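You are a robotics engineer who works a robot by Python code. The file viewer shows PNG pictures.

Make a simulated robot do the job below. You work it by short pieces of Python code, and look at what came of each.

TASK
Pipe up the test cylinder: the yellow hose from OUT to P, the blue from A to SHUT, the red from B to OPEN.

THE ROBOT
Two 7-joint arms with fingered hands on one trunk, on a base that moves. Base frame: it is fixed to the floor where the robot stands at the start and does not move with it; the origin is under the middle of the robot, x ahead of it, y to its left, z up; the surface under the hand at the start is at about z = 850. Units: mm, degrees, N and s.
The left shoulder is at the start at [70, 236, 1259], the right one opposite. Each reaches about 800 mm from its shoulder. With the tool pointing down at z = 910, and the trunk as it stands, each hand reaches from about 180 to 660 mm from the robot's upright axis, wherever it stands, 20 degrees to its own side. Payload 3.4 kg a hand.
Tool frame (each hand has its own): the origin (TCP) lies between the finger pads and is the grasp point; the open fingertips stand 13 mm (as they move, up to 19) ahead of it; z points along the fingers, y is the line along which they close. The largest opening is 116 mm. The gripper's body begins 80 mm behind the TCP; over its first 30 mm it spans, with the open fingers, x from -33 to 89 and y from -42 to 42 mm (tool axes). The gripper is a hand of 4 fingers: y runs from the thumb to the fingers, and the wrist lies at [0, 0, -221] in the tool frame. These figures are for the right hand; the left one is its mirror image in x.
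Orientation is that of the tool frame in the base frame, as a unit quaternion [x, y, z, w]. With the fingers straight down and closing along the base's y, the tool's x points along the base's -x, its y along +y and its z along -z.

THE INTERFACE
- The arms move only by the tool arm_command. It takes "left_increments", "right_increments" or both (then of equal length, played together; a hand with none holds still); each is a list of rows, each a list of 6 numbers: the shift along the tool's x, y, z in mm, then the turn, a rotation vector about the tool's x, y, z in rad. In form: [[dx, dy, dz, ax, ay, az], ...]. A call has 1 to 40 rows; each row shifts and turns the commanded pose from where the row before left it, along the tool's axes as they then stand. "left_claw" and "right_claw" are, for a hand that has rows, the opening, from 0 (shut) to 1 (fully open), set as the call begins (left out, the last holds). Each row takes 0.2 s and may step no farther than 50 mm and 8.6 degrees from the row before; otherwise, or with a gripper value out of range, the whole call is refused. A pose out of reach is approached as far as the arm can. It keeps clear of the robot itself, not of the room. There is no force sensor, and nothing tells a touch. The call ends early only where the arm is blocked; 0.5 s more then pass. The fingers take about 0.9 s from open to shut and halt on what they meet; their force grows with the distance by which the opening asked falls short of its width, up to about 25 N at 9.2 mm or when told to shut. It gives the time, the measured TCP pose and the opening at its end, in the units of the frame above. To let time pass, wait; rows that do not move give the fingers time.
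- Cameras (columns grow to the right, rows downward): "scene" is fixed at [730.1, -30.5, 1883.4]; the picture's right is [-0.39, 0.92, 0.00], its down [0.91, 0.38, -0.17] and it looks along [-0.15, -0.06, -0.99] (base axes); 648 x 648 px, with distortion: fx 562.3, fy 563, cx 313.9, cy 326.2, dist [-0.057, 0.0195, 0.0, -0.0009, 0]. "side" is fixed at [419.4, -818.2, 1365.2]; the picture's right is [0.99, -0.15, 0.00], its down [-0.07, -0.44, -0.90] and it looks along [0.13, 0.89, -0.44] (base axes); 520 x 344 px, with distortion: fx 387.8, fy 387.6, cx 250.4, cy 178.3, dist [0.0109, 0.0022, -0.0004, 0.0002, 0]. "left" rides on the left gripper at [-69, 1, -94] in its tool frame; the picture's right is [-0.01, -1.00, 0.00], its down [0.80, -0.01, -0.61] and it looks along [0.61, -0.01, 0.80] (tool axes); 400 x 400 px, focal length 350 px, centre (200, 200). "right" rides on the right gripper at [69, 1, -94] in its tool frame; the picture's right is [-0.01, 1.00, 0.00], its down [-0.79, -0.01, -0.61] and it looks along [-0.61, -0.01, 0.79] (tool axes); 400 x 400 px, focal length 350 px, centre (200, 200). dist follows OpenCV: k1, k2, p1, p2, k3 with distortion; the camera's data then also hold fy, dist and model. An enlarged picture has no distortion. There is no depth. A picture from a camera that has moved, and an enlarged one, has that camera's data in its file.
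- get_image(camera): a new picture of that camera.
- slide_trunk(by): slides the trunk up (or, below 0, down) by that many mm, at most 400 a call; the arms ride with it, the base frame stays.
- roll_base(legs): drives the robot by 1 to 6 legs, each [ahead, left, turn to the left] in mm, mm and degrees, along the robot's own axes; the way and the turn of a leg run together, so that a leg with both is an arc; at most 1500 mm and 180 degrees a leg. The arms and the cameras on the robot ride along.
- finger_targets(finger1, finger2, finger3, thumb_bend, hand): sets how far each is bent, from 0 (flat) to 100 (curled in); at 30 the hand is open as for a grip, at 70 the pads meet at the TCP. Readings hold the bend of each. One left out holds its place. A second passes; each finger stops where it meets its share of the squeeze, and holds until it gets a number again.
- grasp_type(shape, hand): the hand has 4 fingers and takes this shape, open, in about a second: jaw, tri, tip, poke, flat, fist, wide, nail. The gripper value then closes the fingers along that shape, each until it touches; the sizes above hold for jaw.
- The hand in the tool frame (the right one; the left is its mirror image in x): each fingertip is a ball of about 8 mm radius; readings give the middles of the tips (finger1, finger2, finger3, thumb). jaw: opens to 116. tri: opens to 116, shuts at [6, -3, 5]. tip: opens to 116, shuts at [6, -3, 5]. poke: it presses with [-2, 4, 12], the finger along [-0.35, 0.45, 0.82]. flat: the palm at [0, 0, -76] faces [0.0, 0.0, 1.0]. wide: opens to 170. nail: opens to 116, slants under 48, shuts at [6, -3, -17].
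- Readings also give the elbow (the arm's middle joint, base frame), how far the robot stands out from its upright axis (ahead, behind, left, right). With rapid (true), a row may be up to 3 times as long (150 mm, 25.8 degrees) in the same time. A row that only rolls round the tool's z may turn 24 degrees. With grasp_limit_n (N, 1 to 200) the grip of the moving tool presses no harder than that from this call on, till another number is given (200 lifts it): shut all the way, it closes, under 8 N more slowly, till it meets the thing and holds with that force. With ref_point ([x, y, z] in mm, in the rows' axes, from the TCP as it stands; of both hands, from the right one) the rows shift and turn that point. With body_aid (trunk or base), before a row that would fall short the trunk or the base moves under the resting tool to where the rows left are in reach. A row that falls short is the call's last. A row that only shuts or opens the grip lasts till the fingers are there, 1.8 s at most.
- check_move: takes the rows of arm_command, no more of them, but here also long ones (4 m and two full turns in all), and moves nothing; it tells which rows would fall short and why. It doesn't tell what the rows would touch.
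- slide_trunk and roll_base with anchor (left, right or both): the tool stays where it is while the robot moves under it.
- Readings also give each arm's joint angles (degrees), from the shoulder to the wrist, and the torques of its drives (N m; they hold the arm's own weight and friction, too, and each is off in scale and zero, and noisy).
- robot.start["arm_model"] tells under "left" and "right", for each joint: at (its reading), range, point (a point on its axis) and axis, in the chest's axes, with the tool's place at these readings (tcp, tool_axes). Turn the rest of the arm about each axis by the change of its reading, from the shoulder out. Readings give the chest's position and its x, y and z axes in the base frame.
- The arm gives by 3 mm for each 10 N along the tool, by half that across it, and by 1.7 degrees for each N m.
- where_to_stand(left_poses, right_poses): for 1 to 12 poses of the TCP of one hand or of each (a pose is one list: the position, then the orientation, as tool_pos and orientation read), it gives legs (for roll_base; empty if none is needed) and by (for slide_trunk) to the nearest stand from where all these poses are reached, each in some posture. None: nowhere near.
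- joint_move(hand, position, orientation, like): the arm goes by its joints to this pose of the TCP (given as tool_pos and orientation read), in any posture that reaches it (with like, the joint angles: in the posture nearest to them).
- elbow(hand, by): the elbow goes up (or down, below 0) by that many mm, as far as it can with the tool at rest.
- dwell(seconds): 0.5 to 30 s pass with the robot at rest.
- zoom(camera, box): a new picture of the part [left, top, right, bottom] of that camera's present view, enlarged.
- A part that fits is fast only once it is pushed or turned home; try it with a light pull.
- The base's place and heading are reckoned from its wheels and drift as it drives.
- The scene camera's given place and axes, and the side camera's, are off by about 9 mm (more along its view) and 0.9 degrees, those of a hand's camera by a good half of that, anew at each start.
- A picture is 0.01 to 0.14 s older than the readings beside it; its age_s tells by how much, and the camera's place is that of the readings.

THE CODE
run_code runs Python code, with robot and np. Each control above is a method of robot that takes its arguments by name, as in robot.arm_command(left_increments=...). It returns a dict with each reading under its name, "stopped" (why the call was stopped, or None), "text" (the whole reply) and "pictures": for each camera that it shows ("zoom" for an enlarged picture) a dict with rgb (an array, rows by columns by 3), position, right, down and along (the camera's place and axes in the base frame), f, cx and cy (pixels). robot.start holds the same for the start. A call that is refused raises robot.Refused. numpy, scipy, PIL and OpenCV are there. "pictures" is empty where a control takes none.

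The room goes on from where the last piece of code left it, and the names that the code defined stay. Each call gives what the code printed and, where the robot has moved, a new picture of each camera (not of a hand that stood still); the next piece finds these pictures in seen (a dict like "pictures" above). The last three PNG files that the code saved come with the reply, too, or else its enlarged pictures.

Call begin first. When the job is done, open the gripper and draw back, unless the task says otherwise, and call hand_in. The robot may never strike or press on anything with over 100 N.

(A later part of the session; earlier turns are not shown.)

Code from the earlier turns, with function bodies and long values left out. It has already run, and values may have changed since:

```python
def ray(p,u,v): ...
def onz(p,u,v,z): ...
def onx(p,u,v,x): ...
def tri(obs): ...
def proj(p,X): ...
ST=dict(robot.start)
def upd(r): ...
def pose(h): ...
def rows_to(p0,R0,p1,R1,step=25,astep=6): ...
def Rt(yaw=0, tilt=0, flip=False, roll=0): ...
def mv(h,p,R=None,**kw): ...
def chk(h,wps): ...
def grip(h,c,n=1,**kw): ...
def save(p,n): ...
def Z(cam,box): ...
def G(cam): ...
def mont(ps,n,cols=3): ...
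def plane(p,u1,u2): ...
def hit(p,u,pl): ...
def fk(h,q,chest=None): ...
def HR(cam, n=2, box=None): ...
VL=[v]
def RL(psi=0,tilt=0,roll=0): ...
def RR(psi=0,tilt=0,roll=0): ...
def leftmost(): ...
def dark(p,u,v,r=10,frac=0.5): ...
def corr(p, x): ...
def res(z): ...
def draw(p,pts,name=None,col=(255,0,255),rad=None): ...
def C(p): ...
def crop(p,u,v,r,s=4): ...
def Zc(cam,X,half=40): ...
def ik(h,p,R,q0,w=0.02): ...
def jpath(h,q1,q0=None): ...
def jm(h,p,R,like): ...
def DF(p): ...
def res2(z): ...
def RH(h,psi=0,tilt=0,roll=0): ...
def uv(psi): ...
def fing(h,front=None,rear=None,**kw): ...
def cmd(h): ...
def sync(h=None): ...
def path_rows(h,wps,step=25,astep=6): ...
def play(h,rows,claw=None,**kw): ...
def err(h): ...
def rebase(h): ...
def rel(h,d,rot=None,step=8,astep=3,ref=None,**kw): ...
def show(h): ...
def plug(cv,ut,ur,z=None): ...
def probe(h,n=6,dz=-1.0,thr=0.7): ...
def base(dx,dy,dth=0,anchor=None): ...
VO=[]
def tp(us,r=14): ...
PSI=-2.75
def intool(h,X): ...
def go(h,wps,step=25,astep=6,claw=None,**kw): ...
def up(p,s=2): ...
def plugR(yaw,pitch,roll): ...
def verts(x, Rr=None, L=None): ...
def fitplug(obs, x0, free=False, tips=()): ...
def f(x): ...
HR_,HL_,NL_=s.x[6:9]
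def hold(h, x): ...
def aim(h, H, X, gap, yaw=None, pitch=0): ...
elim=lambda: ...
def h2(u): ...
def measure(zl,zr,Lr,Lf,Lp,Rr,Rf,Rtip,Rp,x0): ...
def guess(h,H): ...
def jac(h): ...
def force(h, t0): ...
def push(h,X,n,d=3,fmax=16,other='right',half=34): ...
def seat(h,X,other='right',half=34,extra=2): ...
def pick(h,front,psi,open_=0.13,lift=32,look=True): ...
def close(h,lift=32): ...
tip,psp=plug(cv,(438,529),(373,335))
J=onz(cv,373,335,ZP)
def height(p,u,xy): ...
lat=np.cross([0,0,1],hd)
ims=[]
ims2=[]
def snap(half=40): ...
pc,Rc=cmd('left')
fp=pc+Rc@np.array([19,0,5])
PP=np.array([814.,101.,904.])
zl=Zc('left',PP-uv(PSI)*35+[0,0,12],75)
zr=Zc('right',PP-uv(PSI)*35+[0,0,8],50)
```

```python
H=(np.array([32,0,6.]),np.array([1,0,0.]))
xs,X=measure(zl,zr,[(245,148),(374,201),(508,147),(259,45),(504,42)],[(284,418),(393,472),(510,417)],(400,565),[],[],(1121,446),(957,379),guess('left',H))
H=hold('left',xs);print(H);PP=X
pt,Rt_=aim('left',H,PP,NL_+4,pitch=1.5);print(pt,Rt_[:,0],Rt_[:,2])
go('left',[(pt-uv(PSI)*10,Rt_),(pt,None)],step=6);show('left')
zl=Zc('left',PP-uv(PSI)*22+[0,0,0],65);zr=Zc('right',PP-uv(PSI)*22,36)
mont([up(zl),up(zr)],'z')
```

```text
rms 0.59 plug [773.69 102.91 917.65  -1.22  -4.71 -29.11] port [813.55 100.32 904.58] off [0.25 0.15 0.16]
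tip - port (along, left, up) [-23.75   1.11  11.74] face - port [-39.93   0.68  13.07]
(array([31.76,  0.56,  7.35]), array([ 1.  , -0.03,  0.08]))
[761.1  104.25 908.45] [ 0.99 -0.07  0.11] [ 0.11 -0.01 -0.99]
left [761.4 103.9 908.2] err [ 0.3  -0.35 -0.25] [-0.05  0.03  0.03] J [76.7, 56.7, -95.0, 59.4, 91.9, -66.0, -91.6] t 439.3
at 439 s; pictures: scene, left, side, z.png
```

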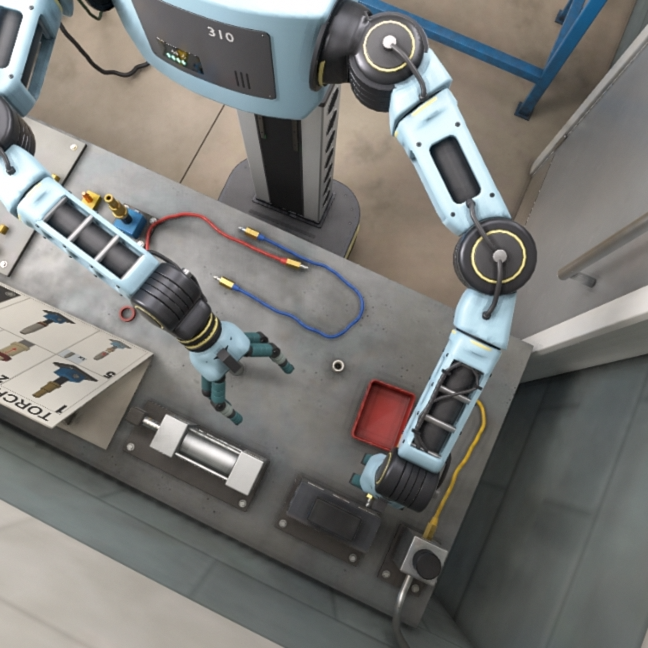

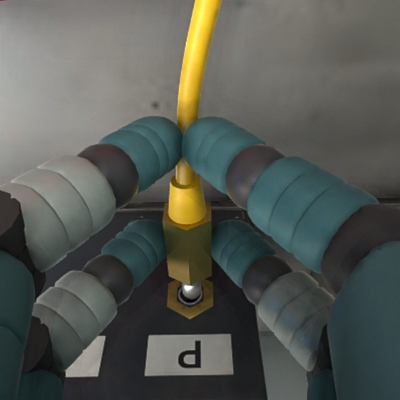

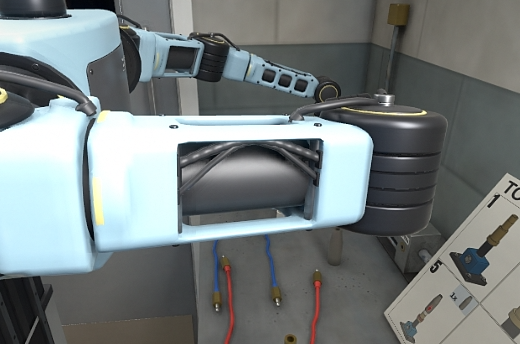

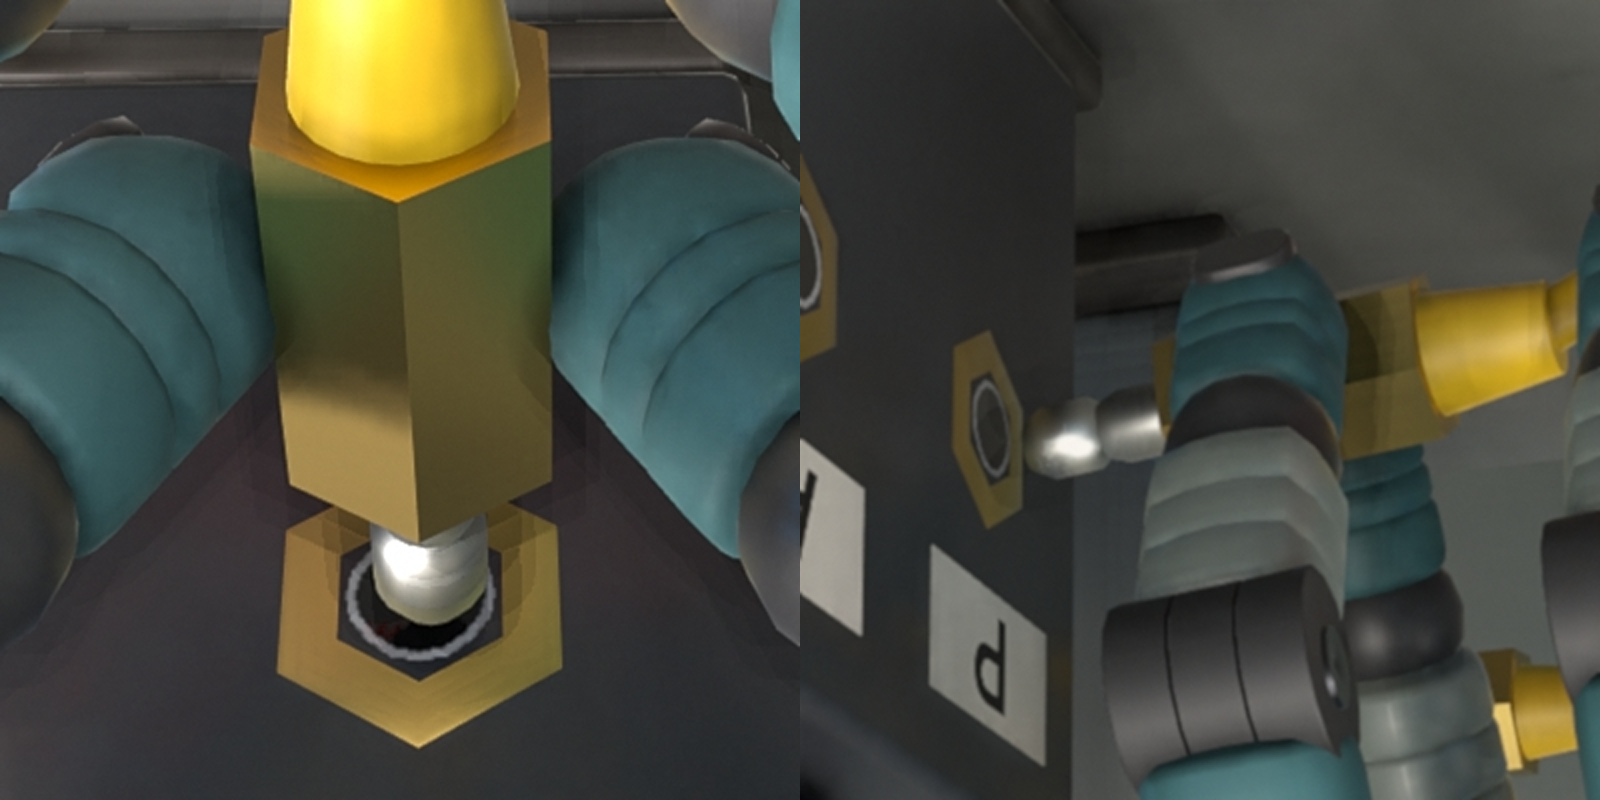

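```python
xs,X=measure(zl,zr,[(250,147),(398,203),(552,143),(265,37),(547,30)],[(291,485),(418,542),(551,481)],(420,597),[(1411,283),(1422,377),(1445,438)],[(1153,342)],(1029,446),(990,428),guess('left',H))
H=hold('left',xs);print(H);PP=X
pt,Rt_=aim('left',H,PP,NL_+2,pitch=1.0);print(pt,Rt_[:,0],Rt_[:,2])
mv('left',pt,Rt_,step=3)
t0=np.array(ST['left_joint torques'])
push('left',PP,4,half=36)
```

```text
rms 0.82 plug [792.98 102.55 905.3   -2.71   4.86 -29.84] port [812.86 100.71 904.74] off [ 1.19  0.4  -0.42]
tip - port (along, left, up) [-3.76  0.9   1.93] face - port [-19.94   0.89   0.56]
(array([31.4 , -0.67,  6.59]), array([ 1.  , -0.03,  0.02]))
[763.04 103.3  910.03] [ 1.   -0.08  0.04] [ 0.04 -0.   -1.  ]
0 [ 0.66 -0.45 -0.33] [ 0.24 -0.17 -0.88]
1 [0.47 0.49 0.37] [ 0.67 -0.31 -0.67]
2 [ 0.27 -0.67 -0.23] [ 3.09 -0.55 -0.46]
3 [-1.62  0.78  0.97] [ 4.93 -0.17  0.46]
at 442 s; pictures: scene, left, side, z.png
```

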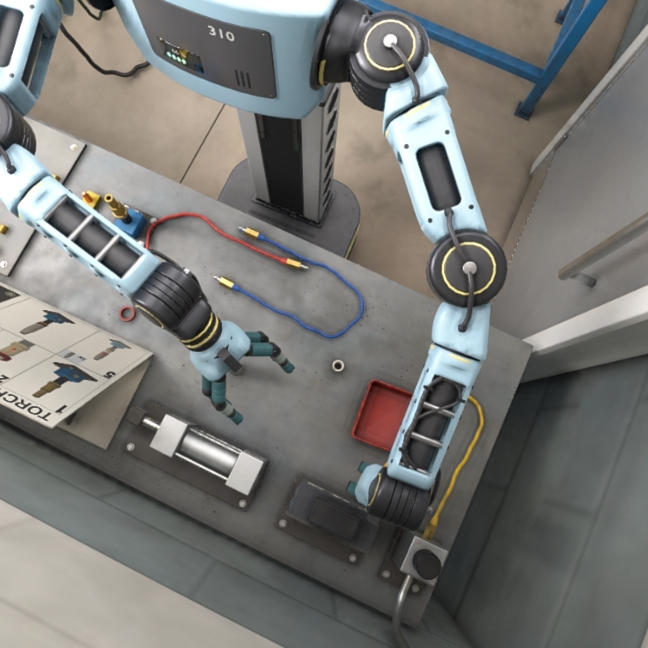

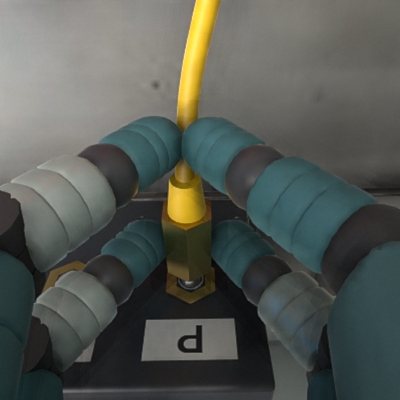

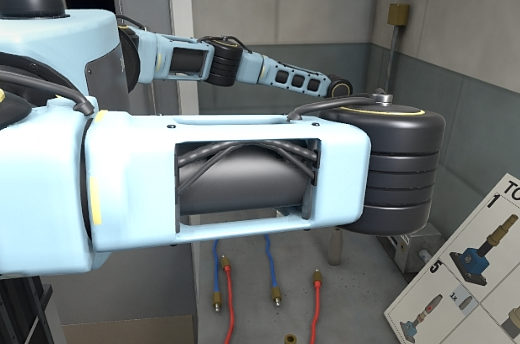

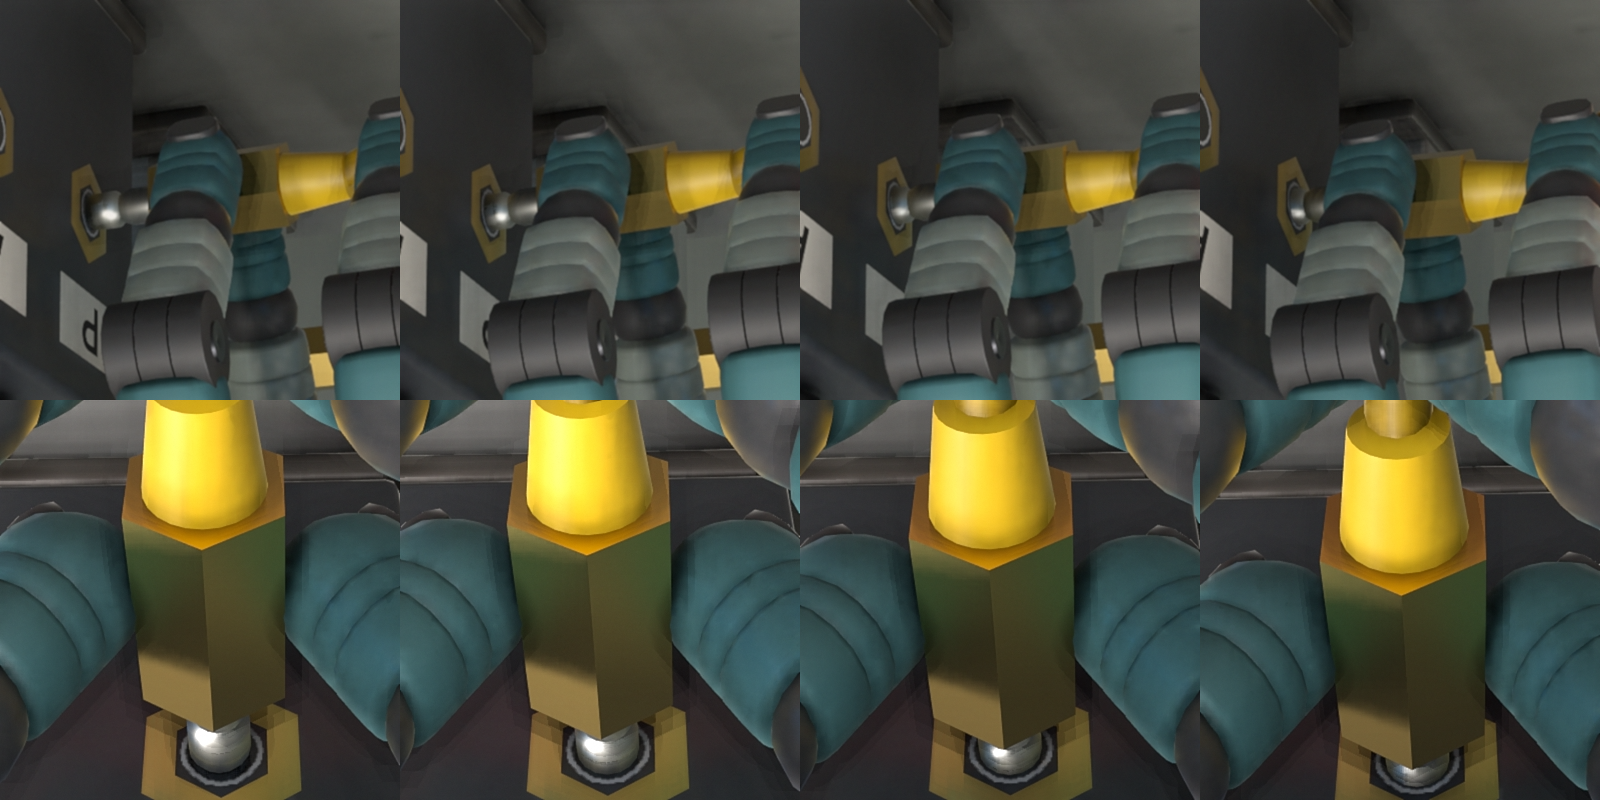

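```python
pc,Rc=cmd('left');rel('left',[0,0,0],rot=[0,-2.5,0],ref=pc+Rc@np.array([19,0,5]))
push('left',PP,4,half=36)
```

```text
0 [-0.56  0.22  0.51] [ 4.28 -0.11  0.21]
1 [-2.75 -0.13  0.51] [ 6.62 -0.99 -0.49]
2 [-3.25  0.01  2.31] [ 8.89 -0.87 -0.43]
3 [-4.45  0.75  0.31] [12.86 -1.07 -0.13]
at 445 s; pictures: scene, left, side, z.png
```

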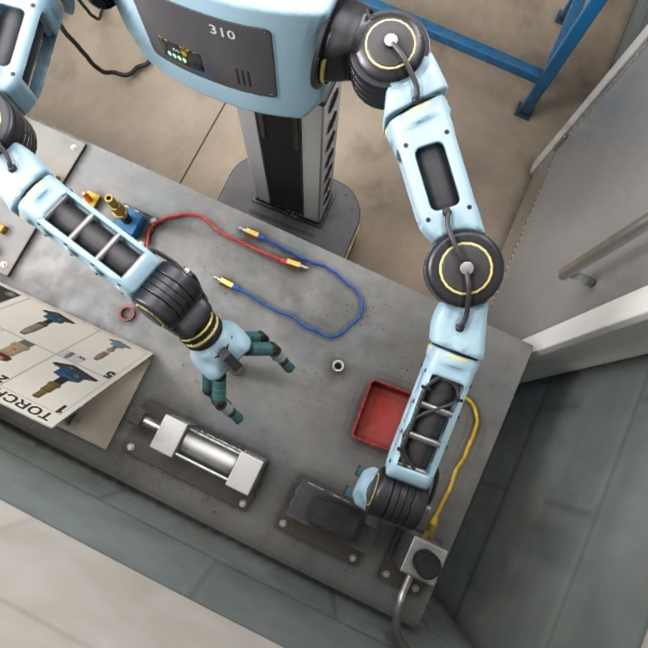

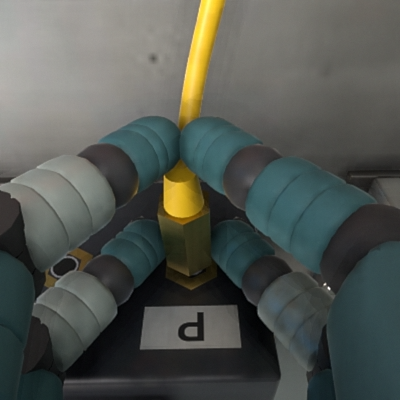

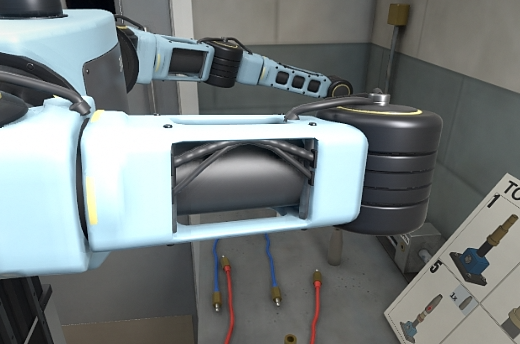

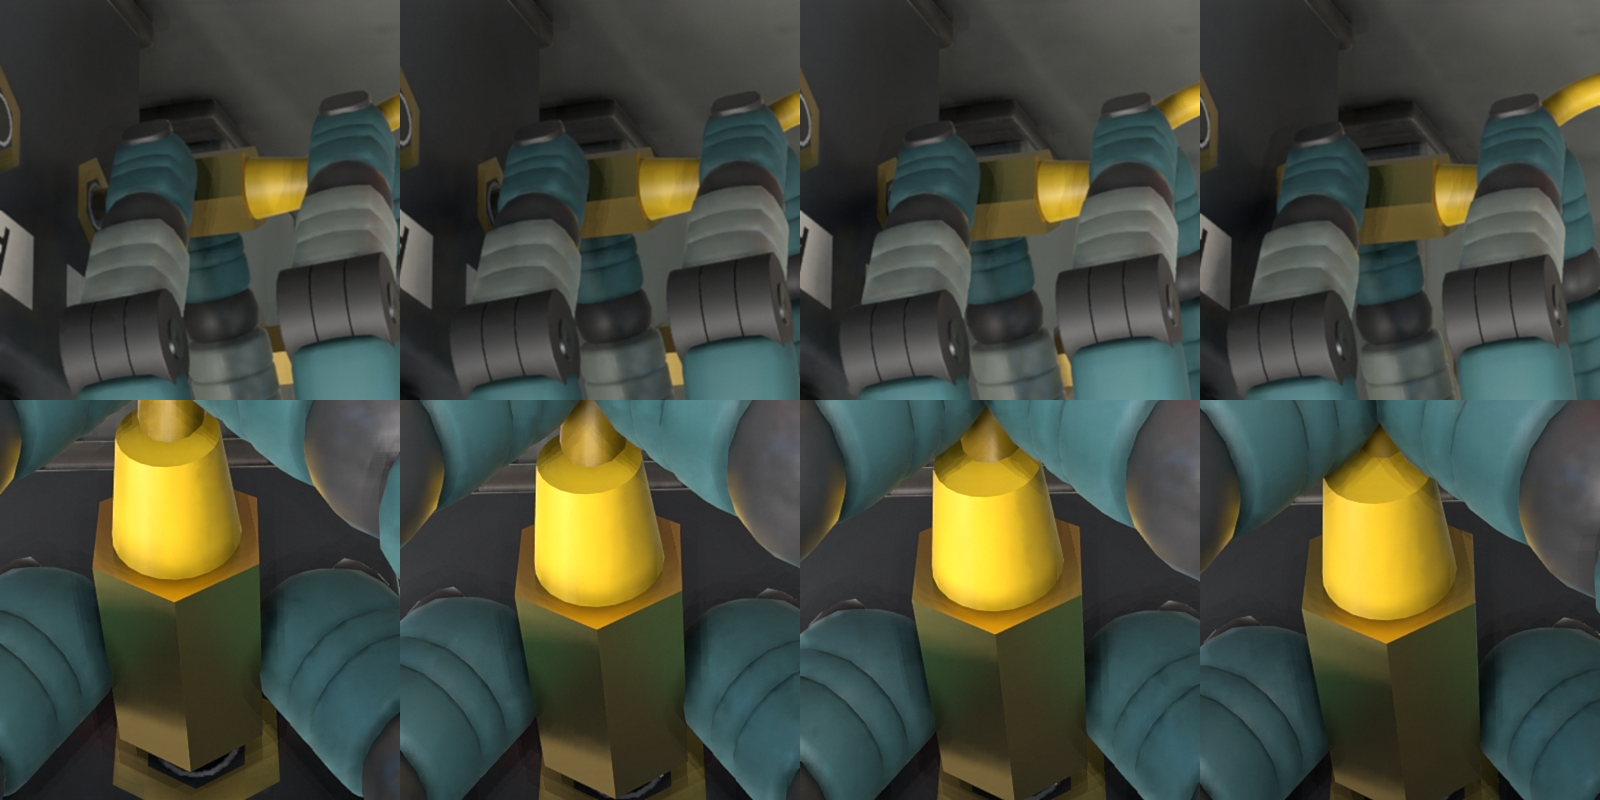

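```python
for i in range(5):
    rel('left',-uv(PSI)*2);F=force('left',t0);print(F)
    if F[0]<2.5:break
grip('left',0.22,3,grasp_limit_n=200);print(ST['left_fingertips'])
rel('left',-uv(PSI)*25+[0,0,3],step=6)
zl=Zc('left',PP-uv(PSI)*18+[0,0,0],65);zr=Zc('right',PP-uv(PSI)*22,36)
mont([up(zl),up(zr)],'z')
```

```text
[10.35 -1.09 -0.36]
[ 7.29 -1.25 -0.74]
[ 4.12 -1.31 -0.24]
[ 1.8  -0.64 -1.26]
[[-19.9, 20.9, 4.9], [18.6, 20.6, 5.0], [19.0, -20.7, 4.8], [-17.7, -21.3, 4.6]]
at 450 s; pictures: scene, left, side, z.png
```

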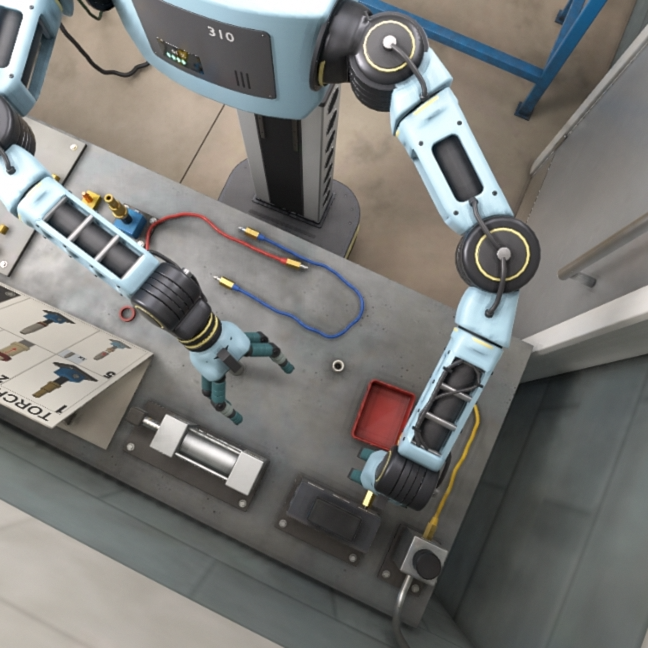

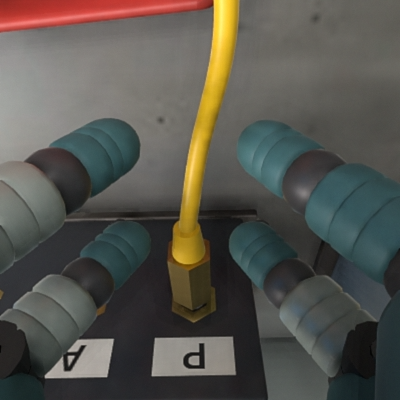

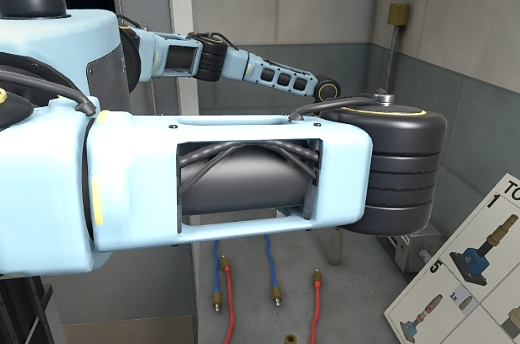

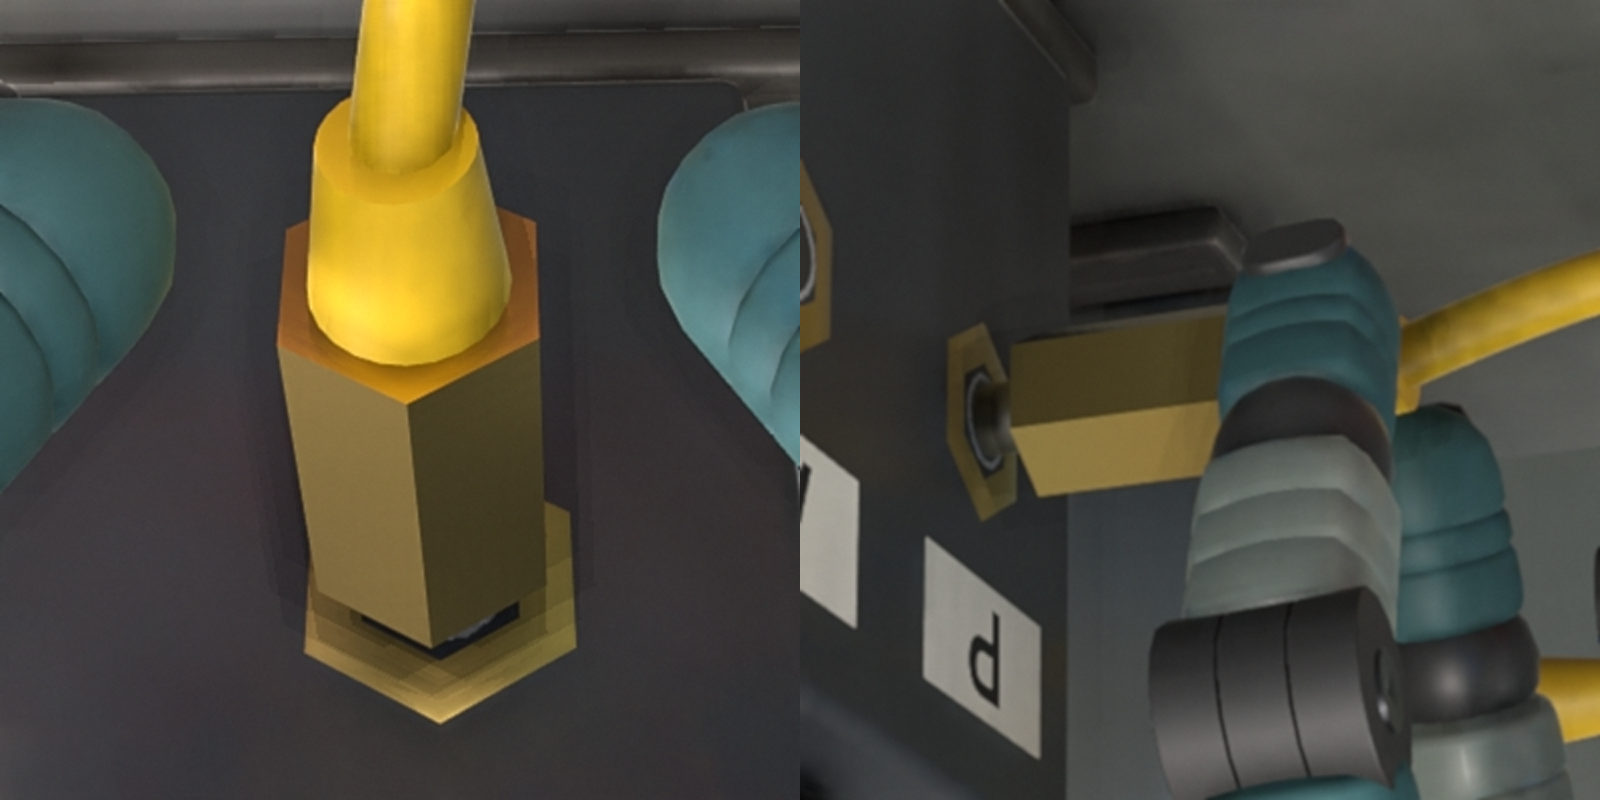

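```python
def g_at(X,gap=4): return np.array(list(X-uv(PSI)*gap)+[PSI,0,0])
xs,X=measure(zl,zr,[(278,343),(408,404),(539,338),(287,231),(536,223)],[(317,591),(432,648),(545,584)],(441,580),[],[(1011,345),(1011,428),(1039,497)],None,(986,421),g_at(PP))
def shoulder(h,xs,zl):
    # bring the front pads, as this camera sees them, 6.5 mm behind the hex's rear face
    ax=plugR(*xs[3:6])[:,0];tgt=xs[:3]-ax*(HL_+6.5)
    p,R=pose(h);mid=zl['position']+np.array([zl['right'],zl['down'],zl['along']]).T@MID
    print('pads',mid,'from tool',p+R@np.array([19,0,5]),'target',tgt);return tgt-mid
# the front pads' midpoint in the left camera's own axes
ms=[]
for v_ in VL+VO:
    c_=C(v_);p,R=v_['tool'];ms.append(np.array([c_['right'],c_['down'],c_['along']])@(p+R@np.array([19,0,5.2])-c_['position']))
MID=np.mean(ms,0);MID[0]=(380-400)/699.6*MID[2];print(MID,np.std(ms,0))
d=shoulder('left',xs,zl);print(d)
rel('left',d,step=4)
t0=np.array(ST['left_joint torques'])
fing('left',front=70);print(force('left',t0))
zl=Zc('left',PP-uv(PSI)*22+[0,0,0],65);zr=Zc('right',PP-uv(PSI)*22,36)
mont([up(zl),up(zr)],'z')
```

```text
rms 0.47 plug [808.94 102.47 905.2   -1.77  -0.19 -29.83] port [814.95 102.61 905.18] off [-0.87 -0.56 -1.73]
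tip - port (along, left, up) [10.24 -0.15 -0.03] face - port [-6.   -0.42  0.02]
[ -3.36  15.69 117.4 ] [0.79 0.97 0.63]
pads [774.83 104.41 910.14] from tool [772.9  101.96 909.11] target [776.32 103.48 905.3 ]
[ 1.49 -0.92 -4.84]
tips [[-19.9, 20.9, 4.9], [18.7, 10.8, 5.9], [19.4, -10.7, 6.4], [-17.7, -21.3, 4.6]] [61.0, 68.0, 68.0, 61.0]
[ 0.24 -0.49  0.44]
at 452 s; pictures: scene, left, side, z.png
```

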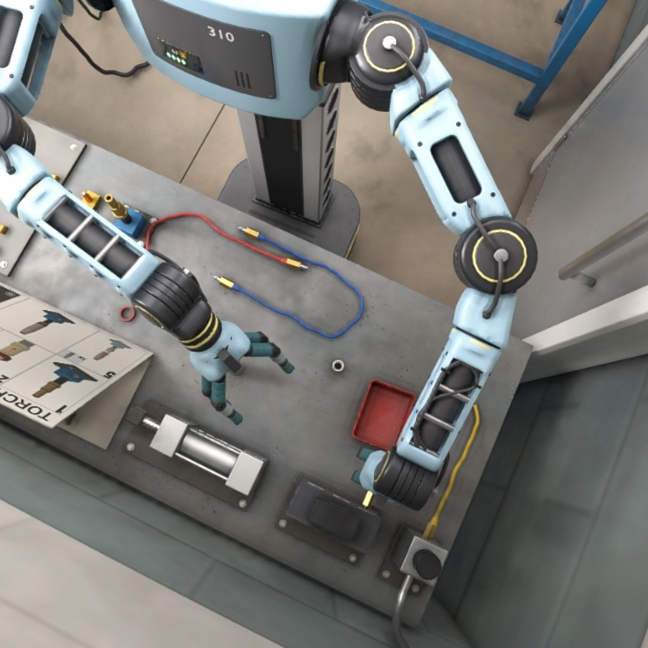

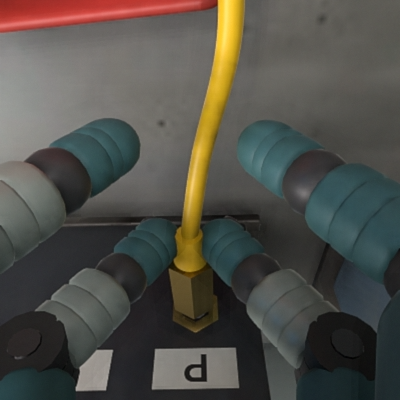

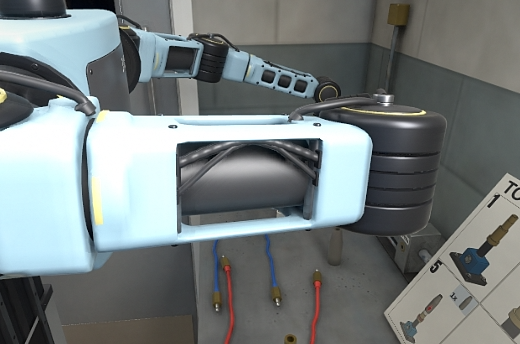

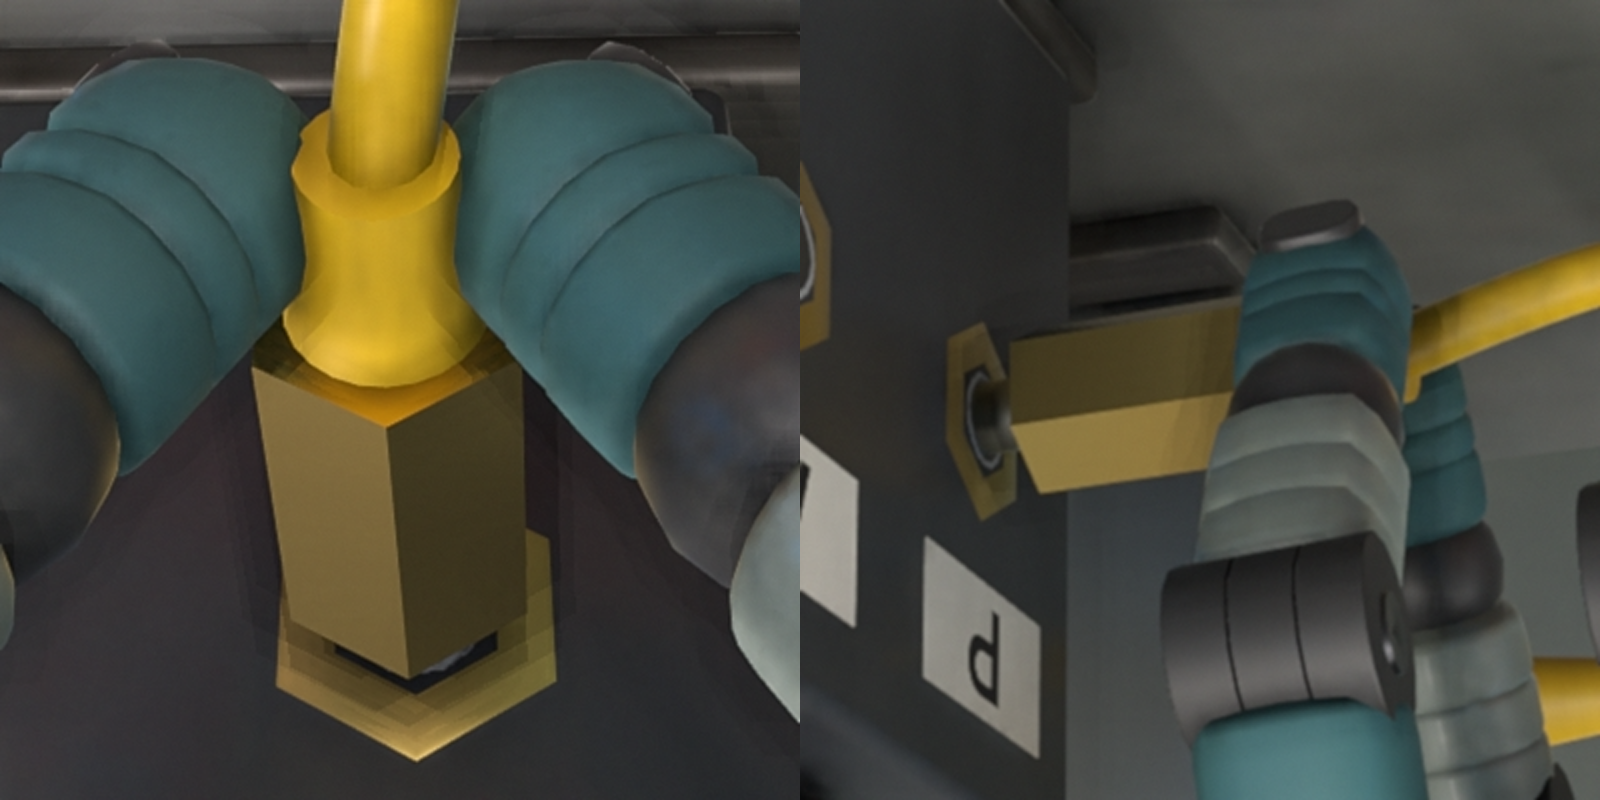

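```python
rel('left',[0,0,1.0])
push('left',PP,5,half=36,fmax=15)
```

```text
0 [-2.57 -0.36  0.74] [ 4.5  -0.73  2.37]
1 [-3.67  0.08  0.64] [ 8.73 -0.96  1.34]
2 [-3.87  1.92  0.34] [ 9.78 -0.54  3.29]
3 [-0.06 -0.73 -0.76] [ 4.84 -0.45 -0.05]
4 [-1.16  1.41  0.84] [5.32 0.24 2.27]
at 456 s; pictures: scene, left, side, z.png
```

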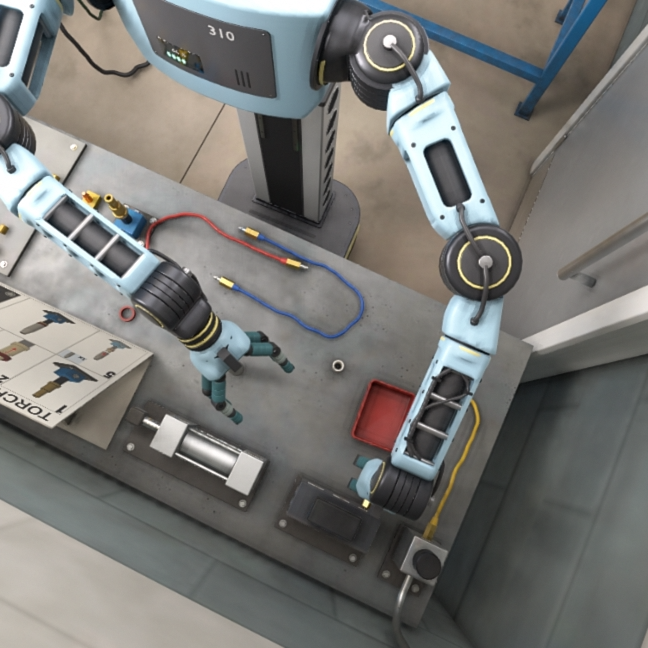

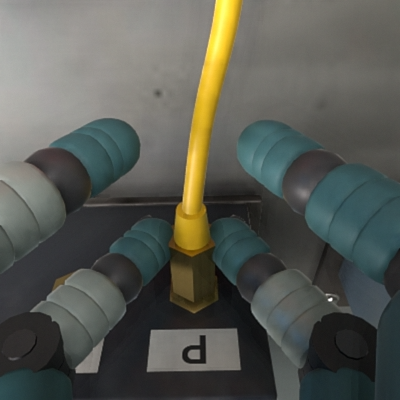

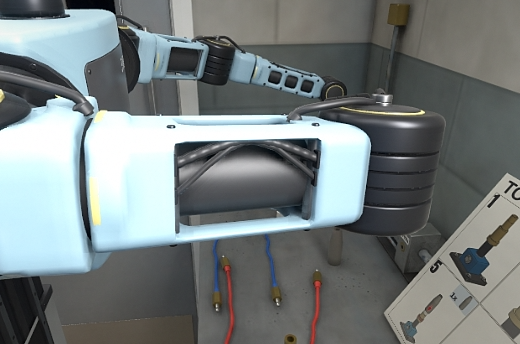

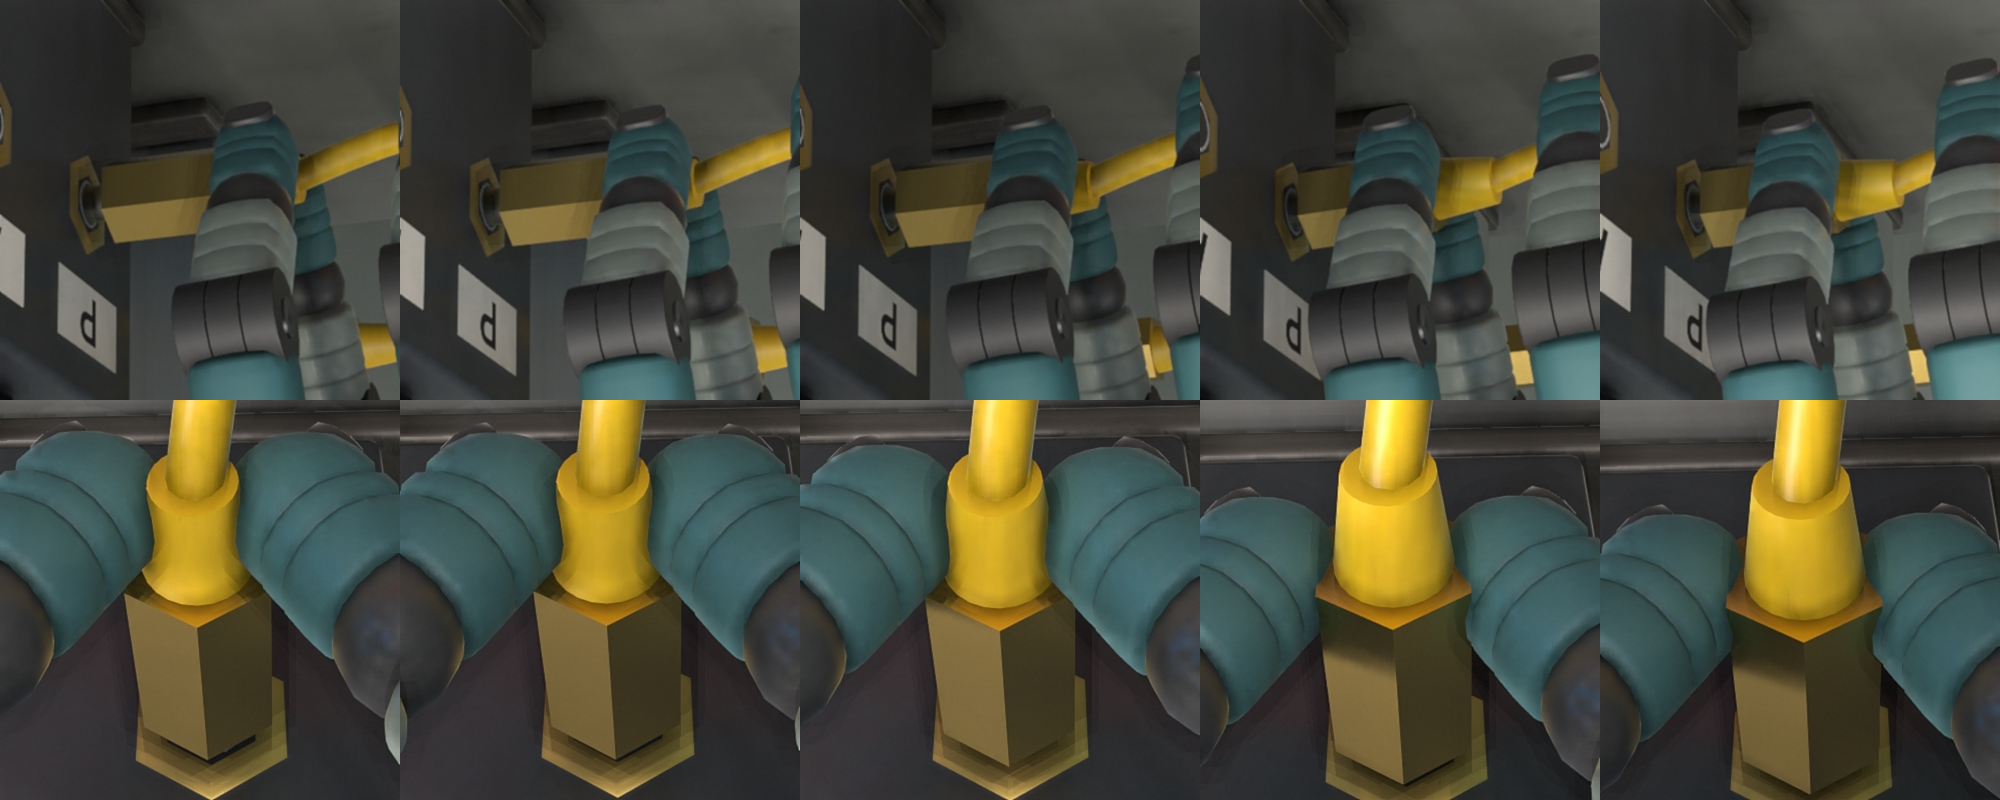

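```python
for i in range(4):
    rel('left',-uv(PSI)*1.5);F=force('left',t0);print(F)
    if F[0]<2:break
grip('left',0.25,3,grasp_limit_n=200)
rel('left',-uv(PSI)*22+[0,0,32],step=8)
vl=C(HR('left',2,(70,20,370,320)));zr=Zc('right',PP-uv(PSI)*50,60)
mont([vl,up(zr)],'z')
```

```text
[ 3.95 -0.23  0.39]
[0.75 0.14 0.57]
at 460 s; pictures: scene, left, side, z.png
```

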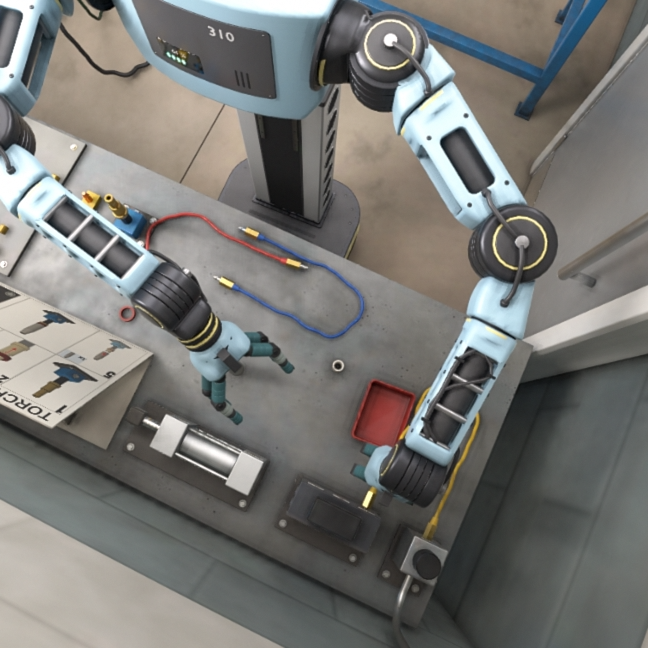

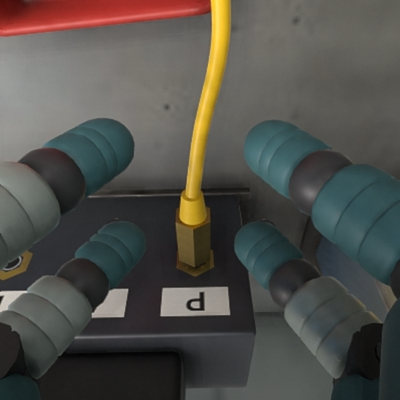

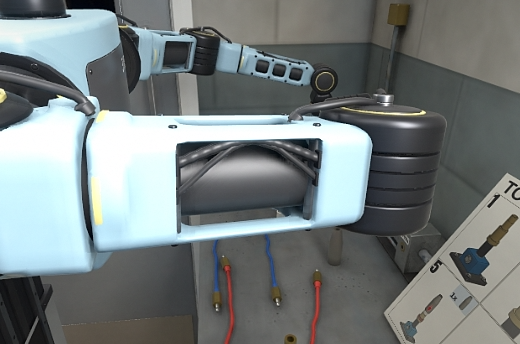

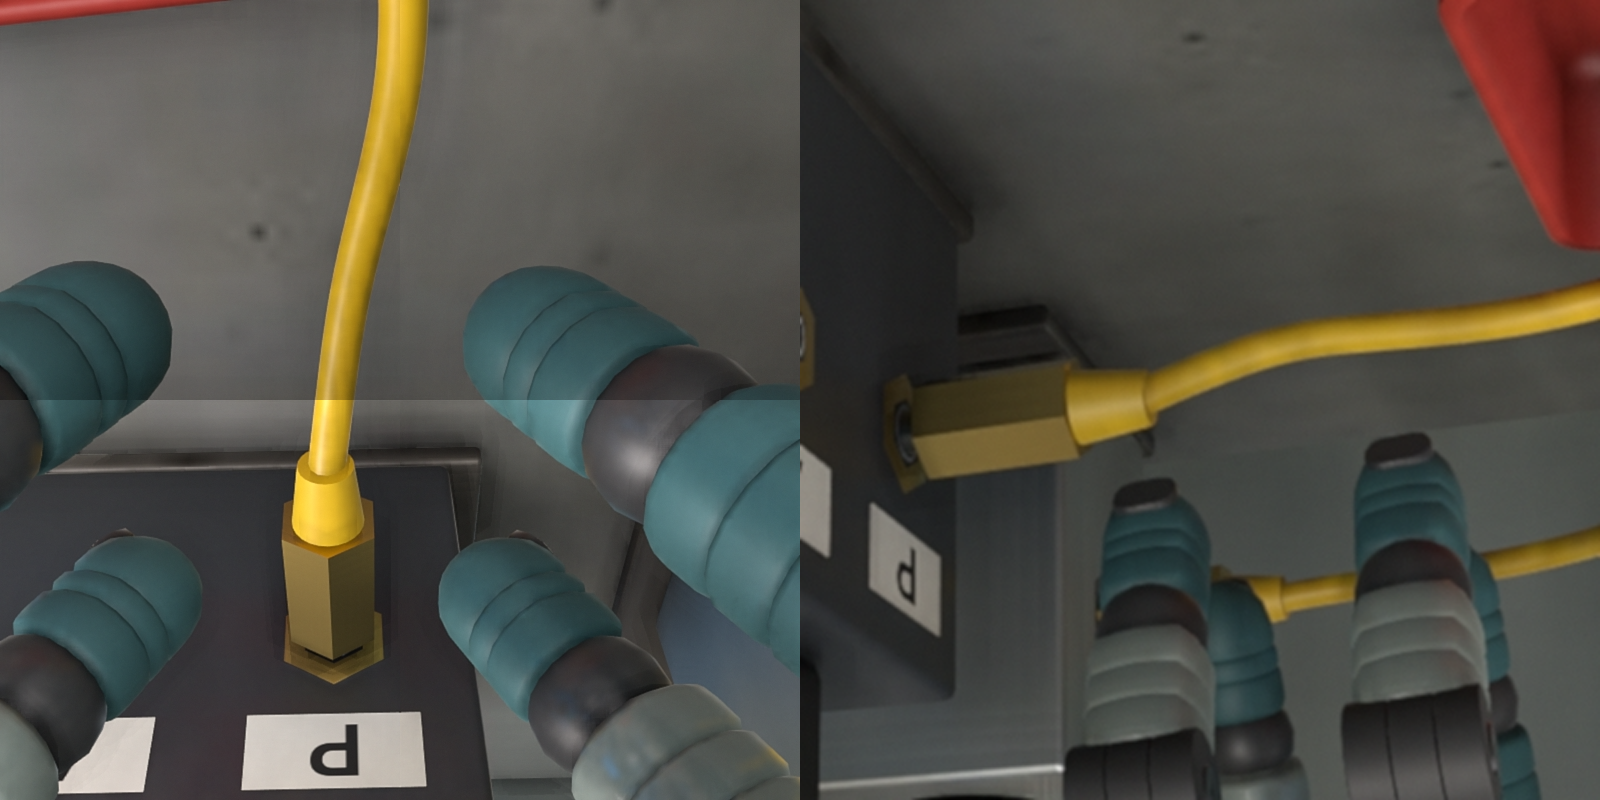

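```python
def hose3d(cl,Lpts,cr,Rpts):
    Rp=np.array(Rpts,float);t=np.linspace(0,len(Rp)-1,400);Rd=np.stack([np.interp(t,np.arange(len(Rp)),Rp[:,k]) for k in (0,1)],1)
    out=[]
    for u in Lpts:
        o,d=ray(cl,*u);ss=np.linspace(60,260,800);P=np.array([proj(cr,o+s_*d) for s_ in ss])
        D=np.linalg.norm(P[:,None]-Rd[None],axis=2).min(1);out.append(o+ss[D.argmin()]*d)
    return np.array(out)
def along(P,s_):
    L=np.concatenate([[0],np.cumsum(np.linalg.norm(np.diff(P,axis=0),axis=1))]);return np.array([np.interp(s_,L,P[:,k]) for k in range(3)])
def padmid(c): return c['position']+np.array([c['right'],c['down'],c['along']]).T@MID
def take_hose(h,cl,P,s0=6.5,drop=0.0):
    f_=along(P,s0);r_=along(P,s0+38.5);d=f_-r_;ps=np.degrees(np.arctan2(d[1],d[0]));tl=np.degrees(np.arcsin(d[2]/np.linalg.norm(d)));print('front',f_,'psi',ps,'tilt',tl)
    pc,Rc=cmd(h);off=padmid(cl)-(pc+Rc@np.array([19,0,5.2]))
    R=RH(h,ps,tl);tcp=f_-off-R@np.array([19,0,5.2])-[0,0,drop]
    go(h,[(tcp+[0,0,22],R),(tcp,None)],step=6,astep=3);show(h)
P3=hose3d(vl,[(326,470),(332,420),(338,340),(352,270),(375,190),(396,100)],zr,[h2(u) for u in [(352,394),(400,371),(450,352),(500,340),(560,333),(640,328),(720,317),(800,297)]]);print(P3)
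take_hose('left',vl,P3)
zl=Zc('left',P3[0],90);zr=Zc('right',PP-uv(PSI)*45,50)
mont([up(zl),up(zr)],'z')
```

```text
[[771.9  102.81 903.69]
 [764.95 104.27 900.01]
 [752.72 106.08 896.53]
 [742.06 108.82 895.14]
 [730.78 112.6  894.32]
 [719.36 115.77 893.66]]
front [766.25 104.   900.7 ] psi -13.690046150868149 tilt 9.71163044255835
left [747.8 108.3 904. ] err [1.49 0.55 0.7 ] [ 0.16  0.1  -0.25] J [74.0, 63.4, -91.4, 67.5, 91.0, -63.3, -100.3] t 462.9
at 463 s; pictures: scene, left, side, z.png
```

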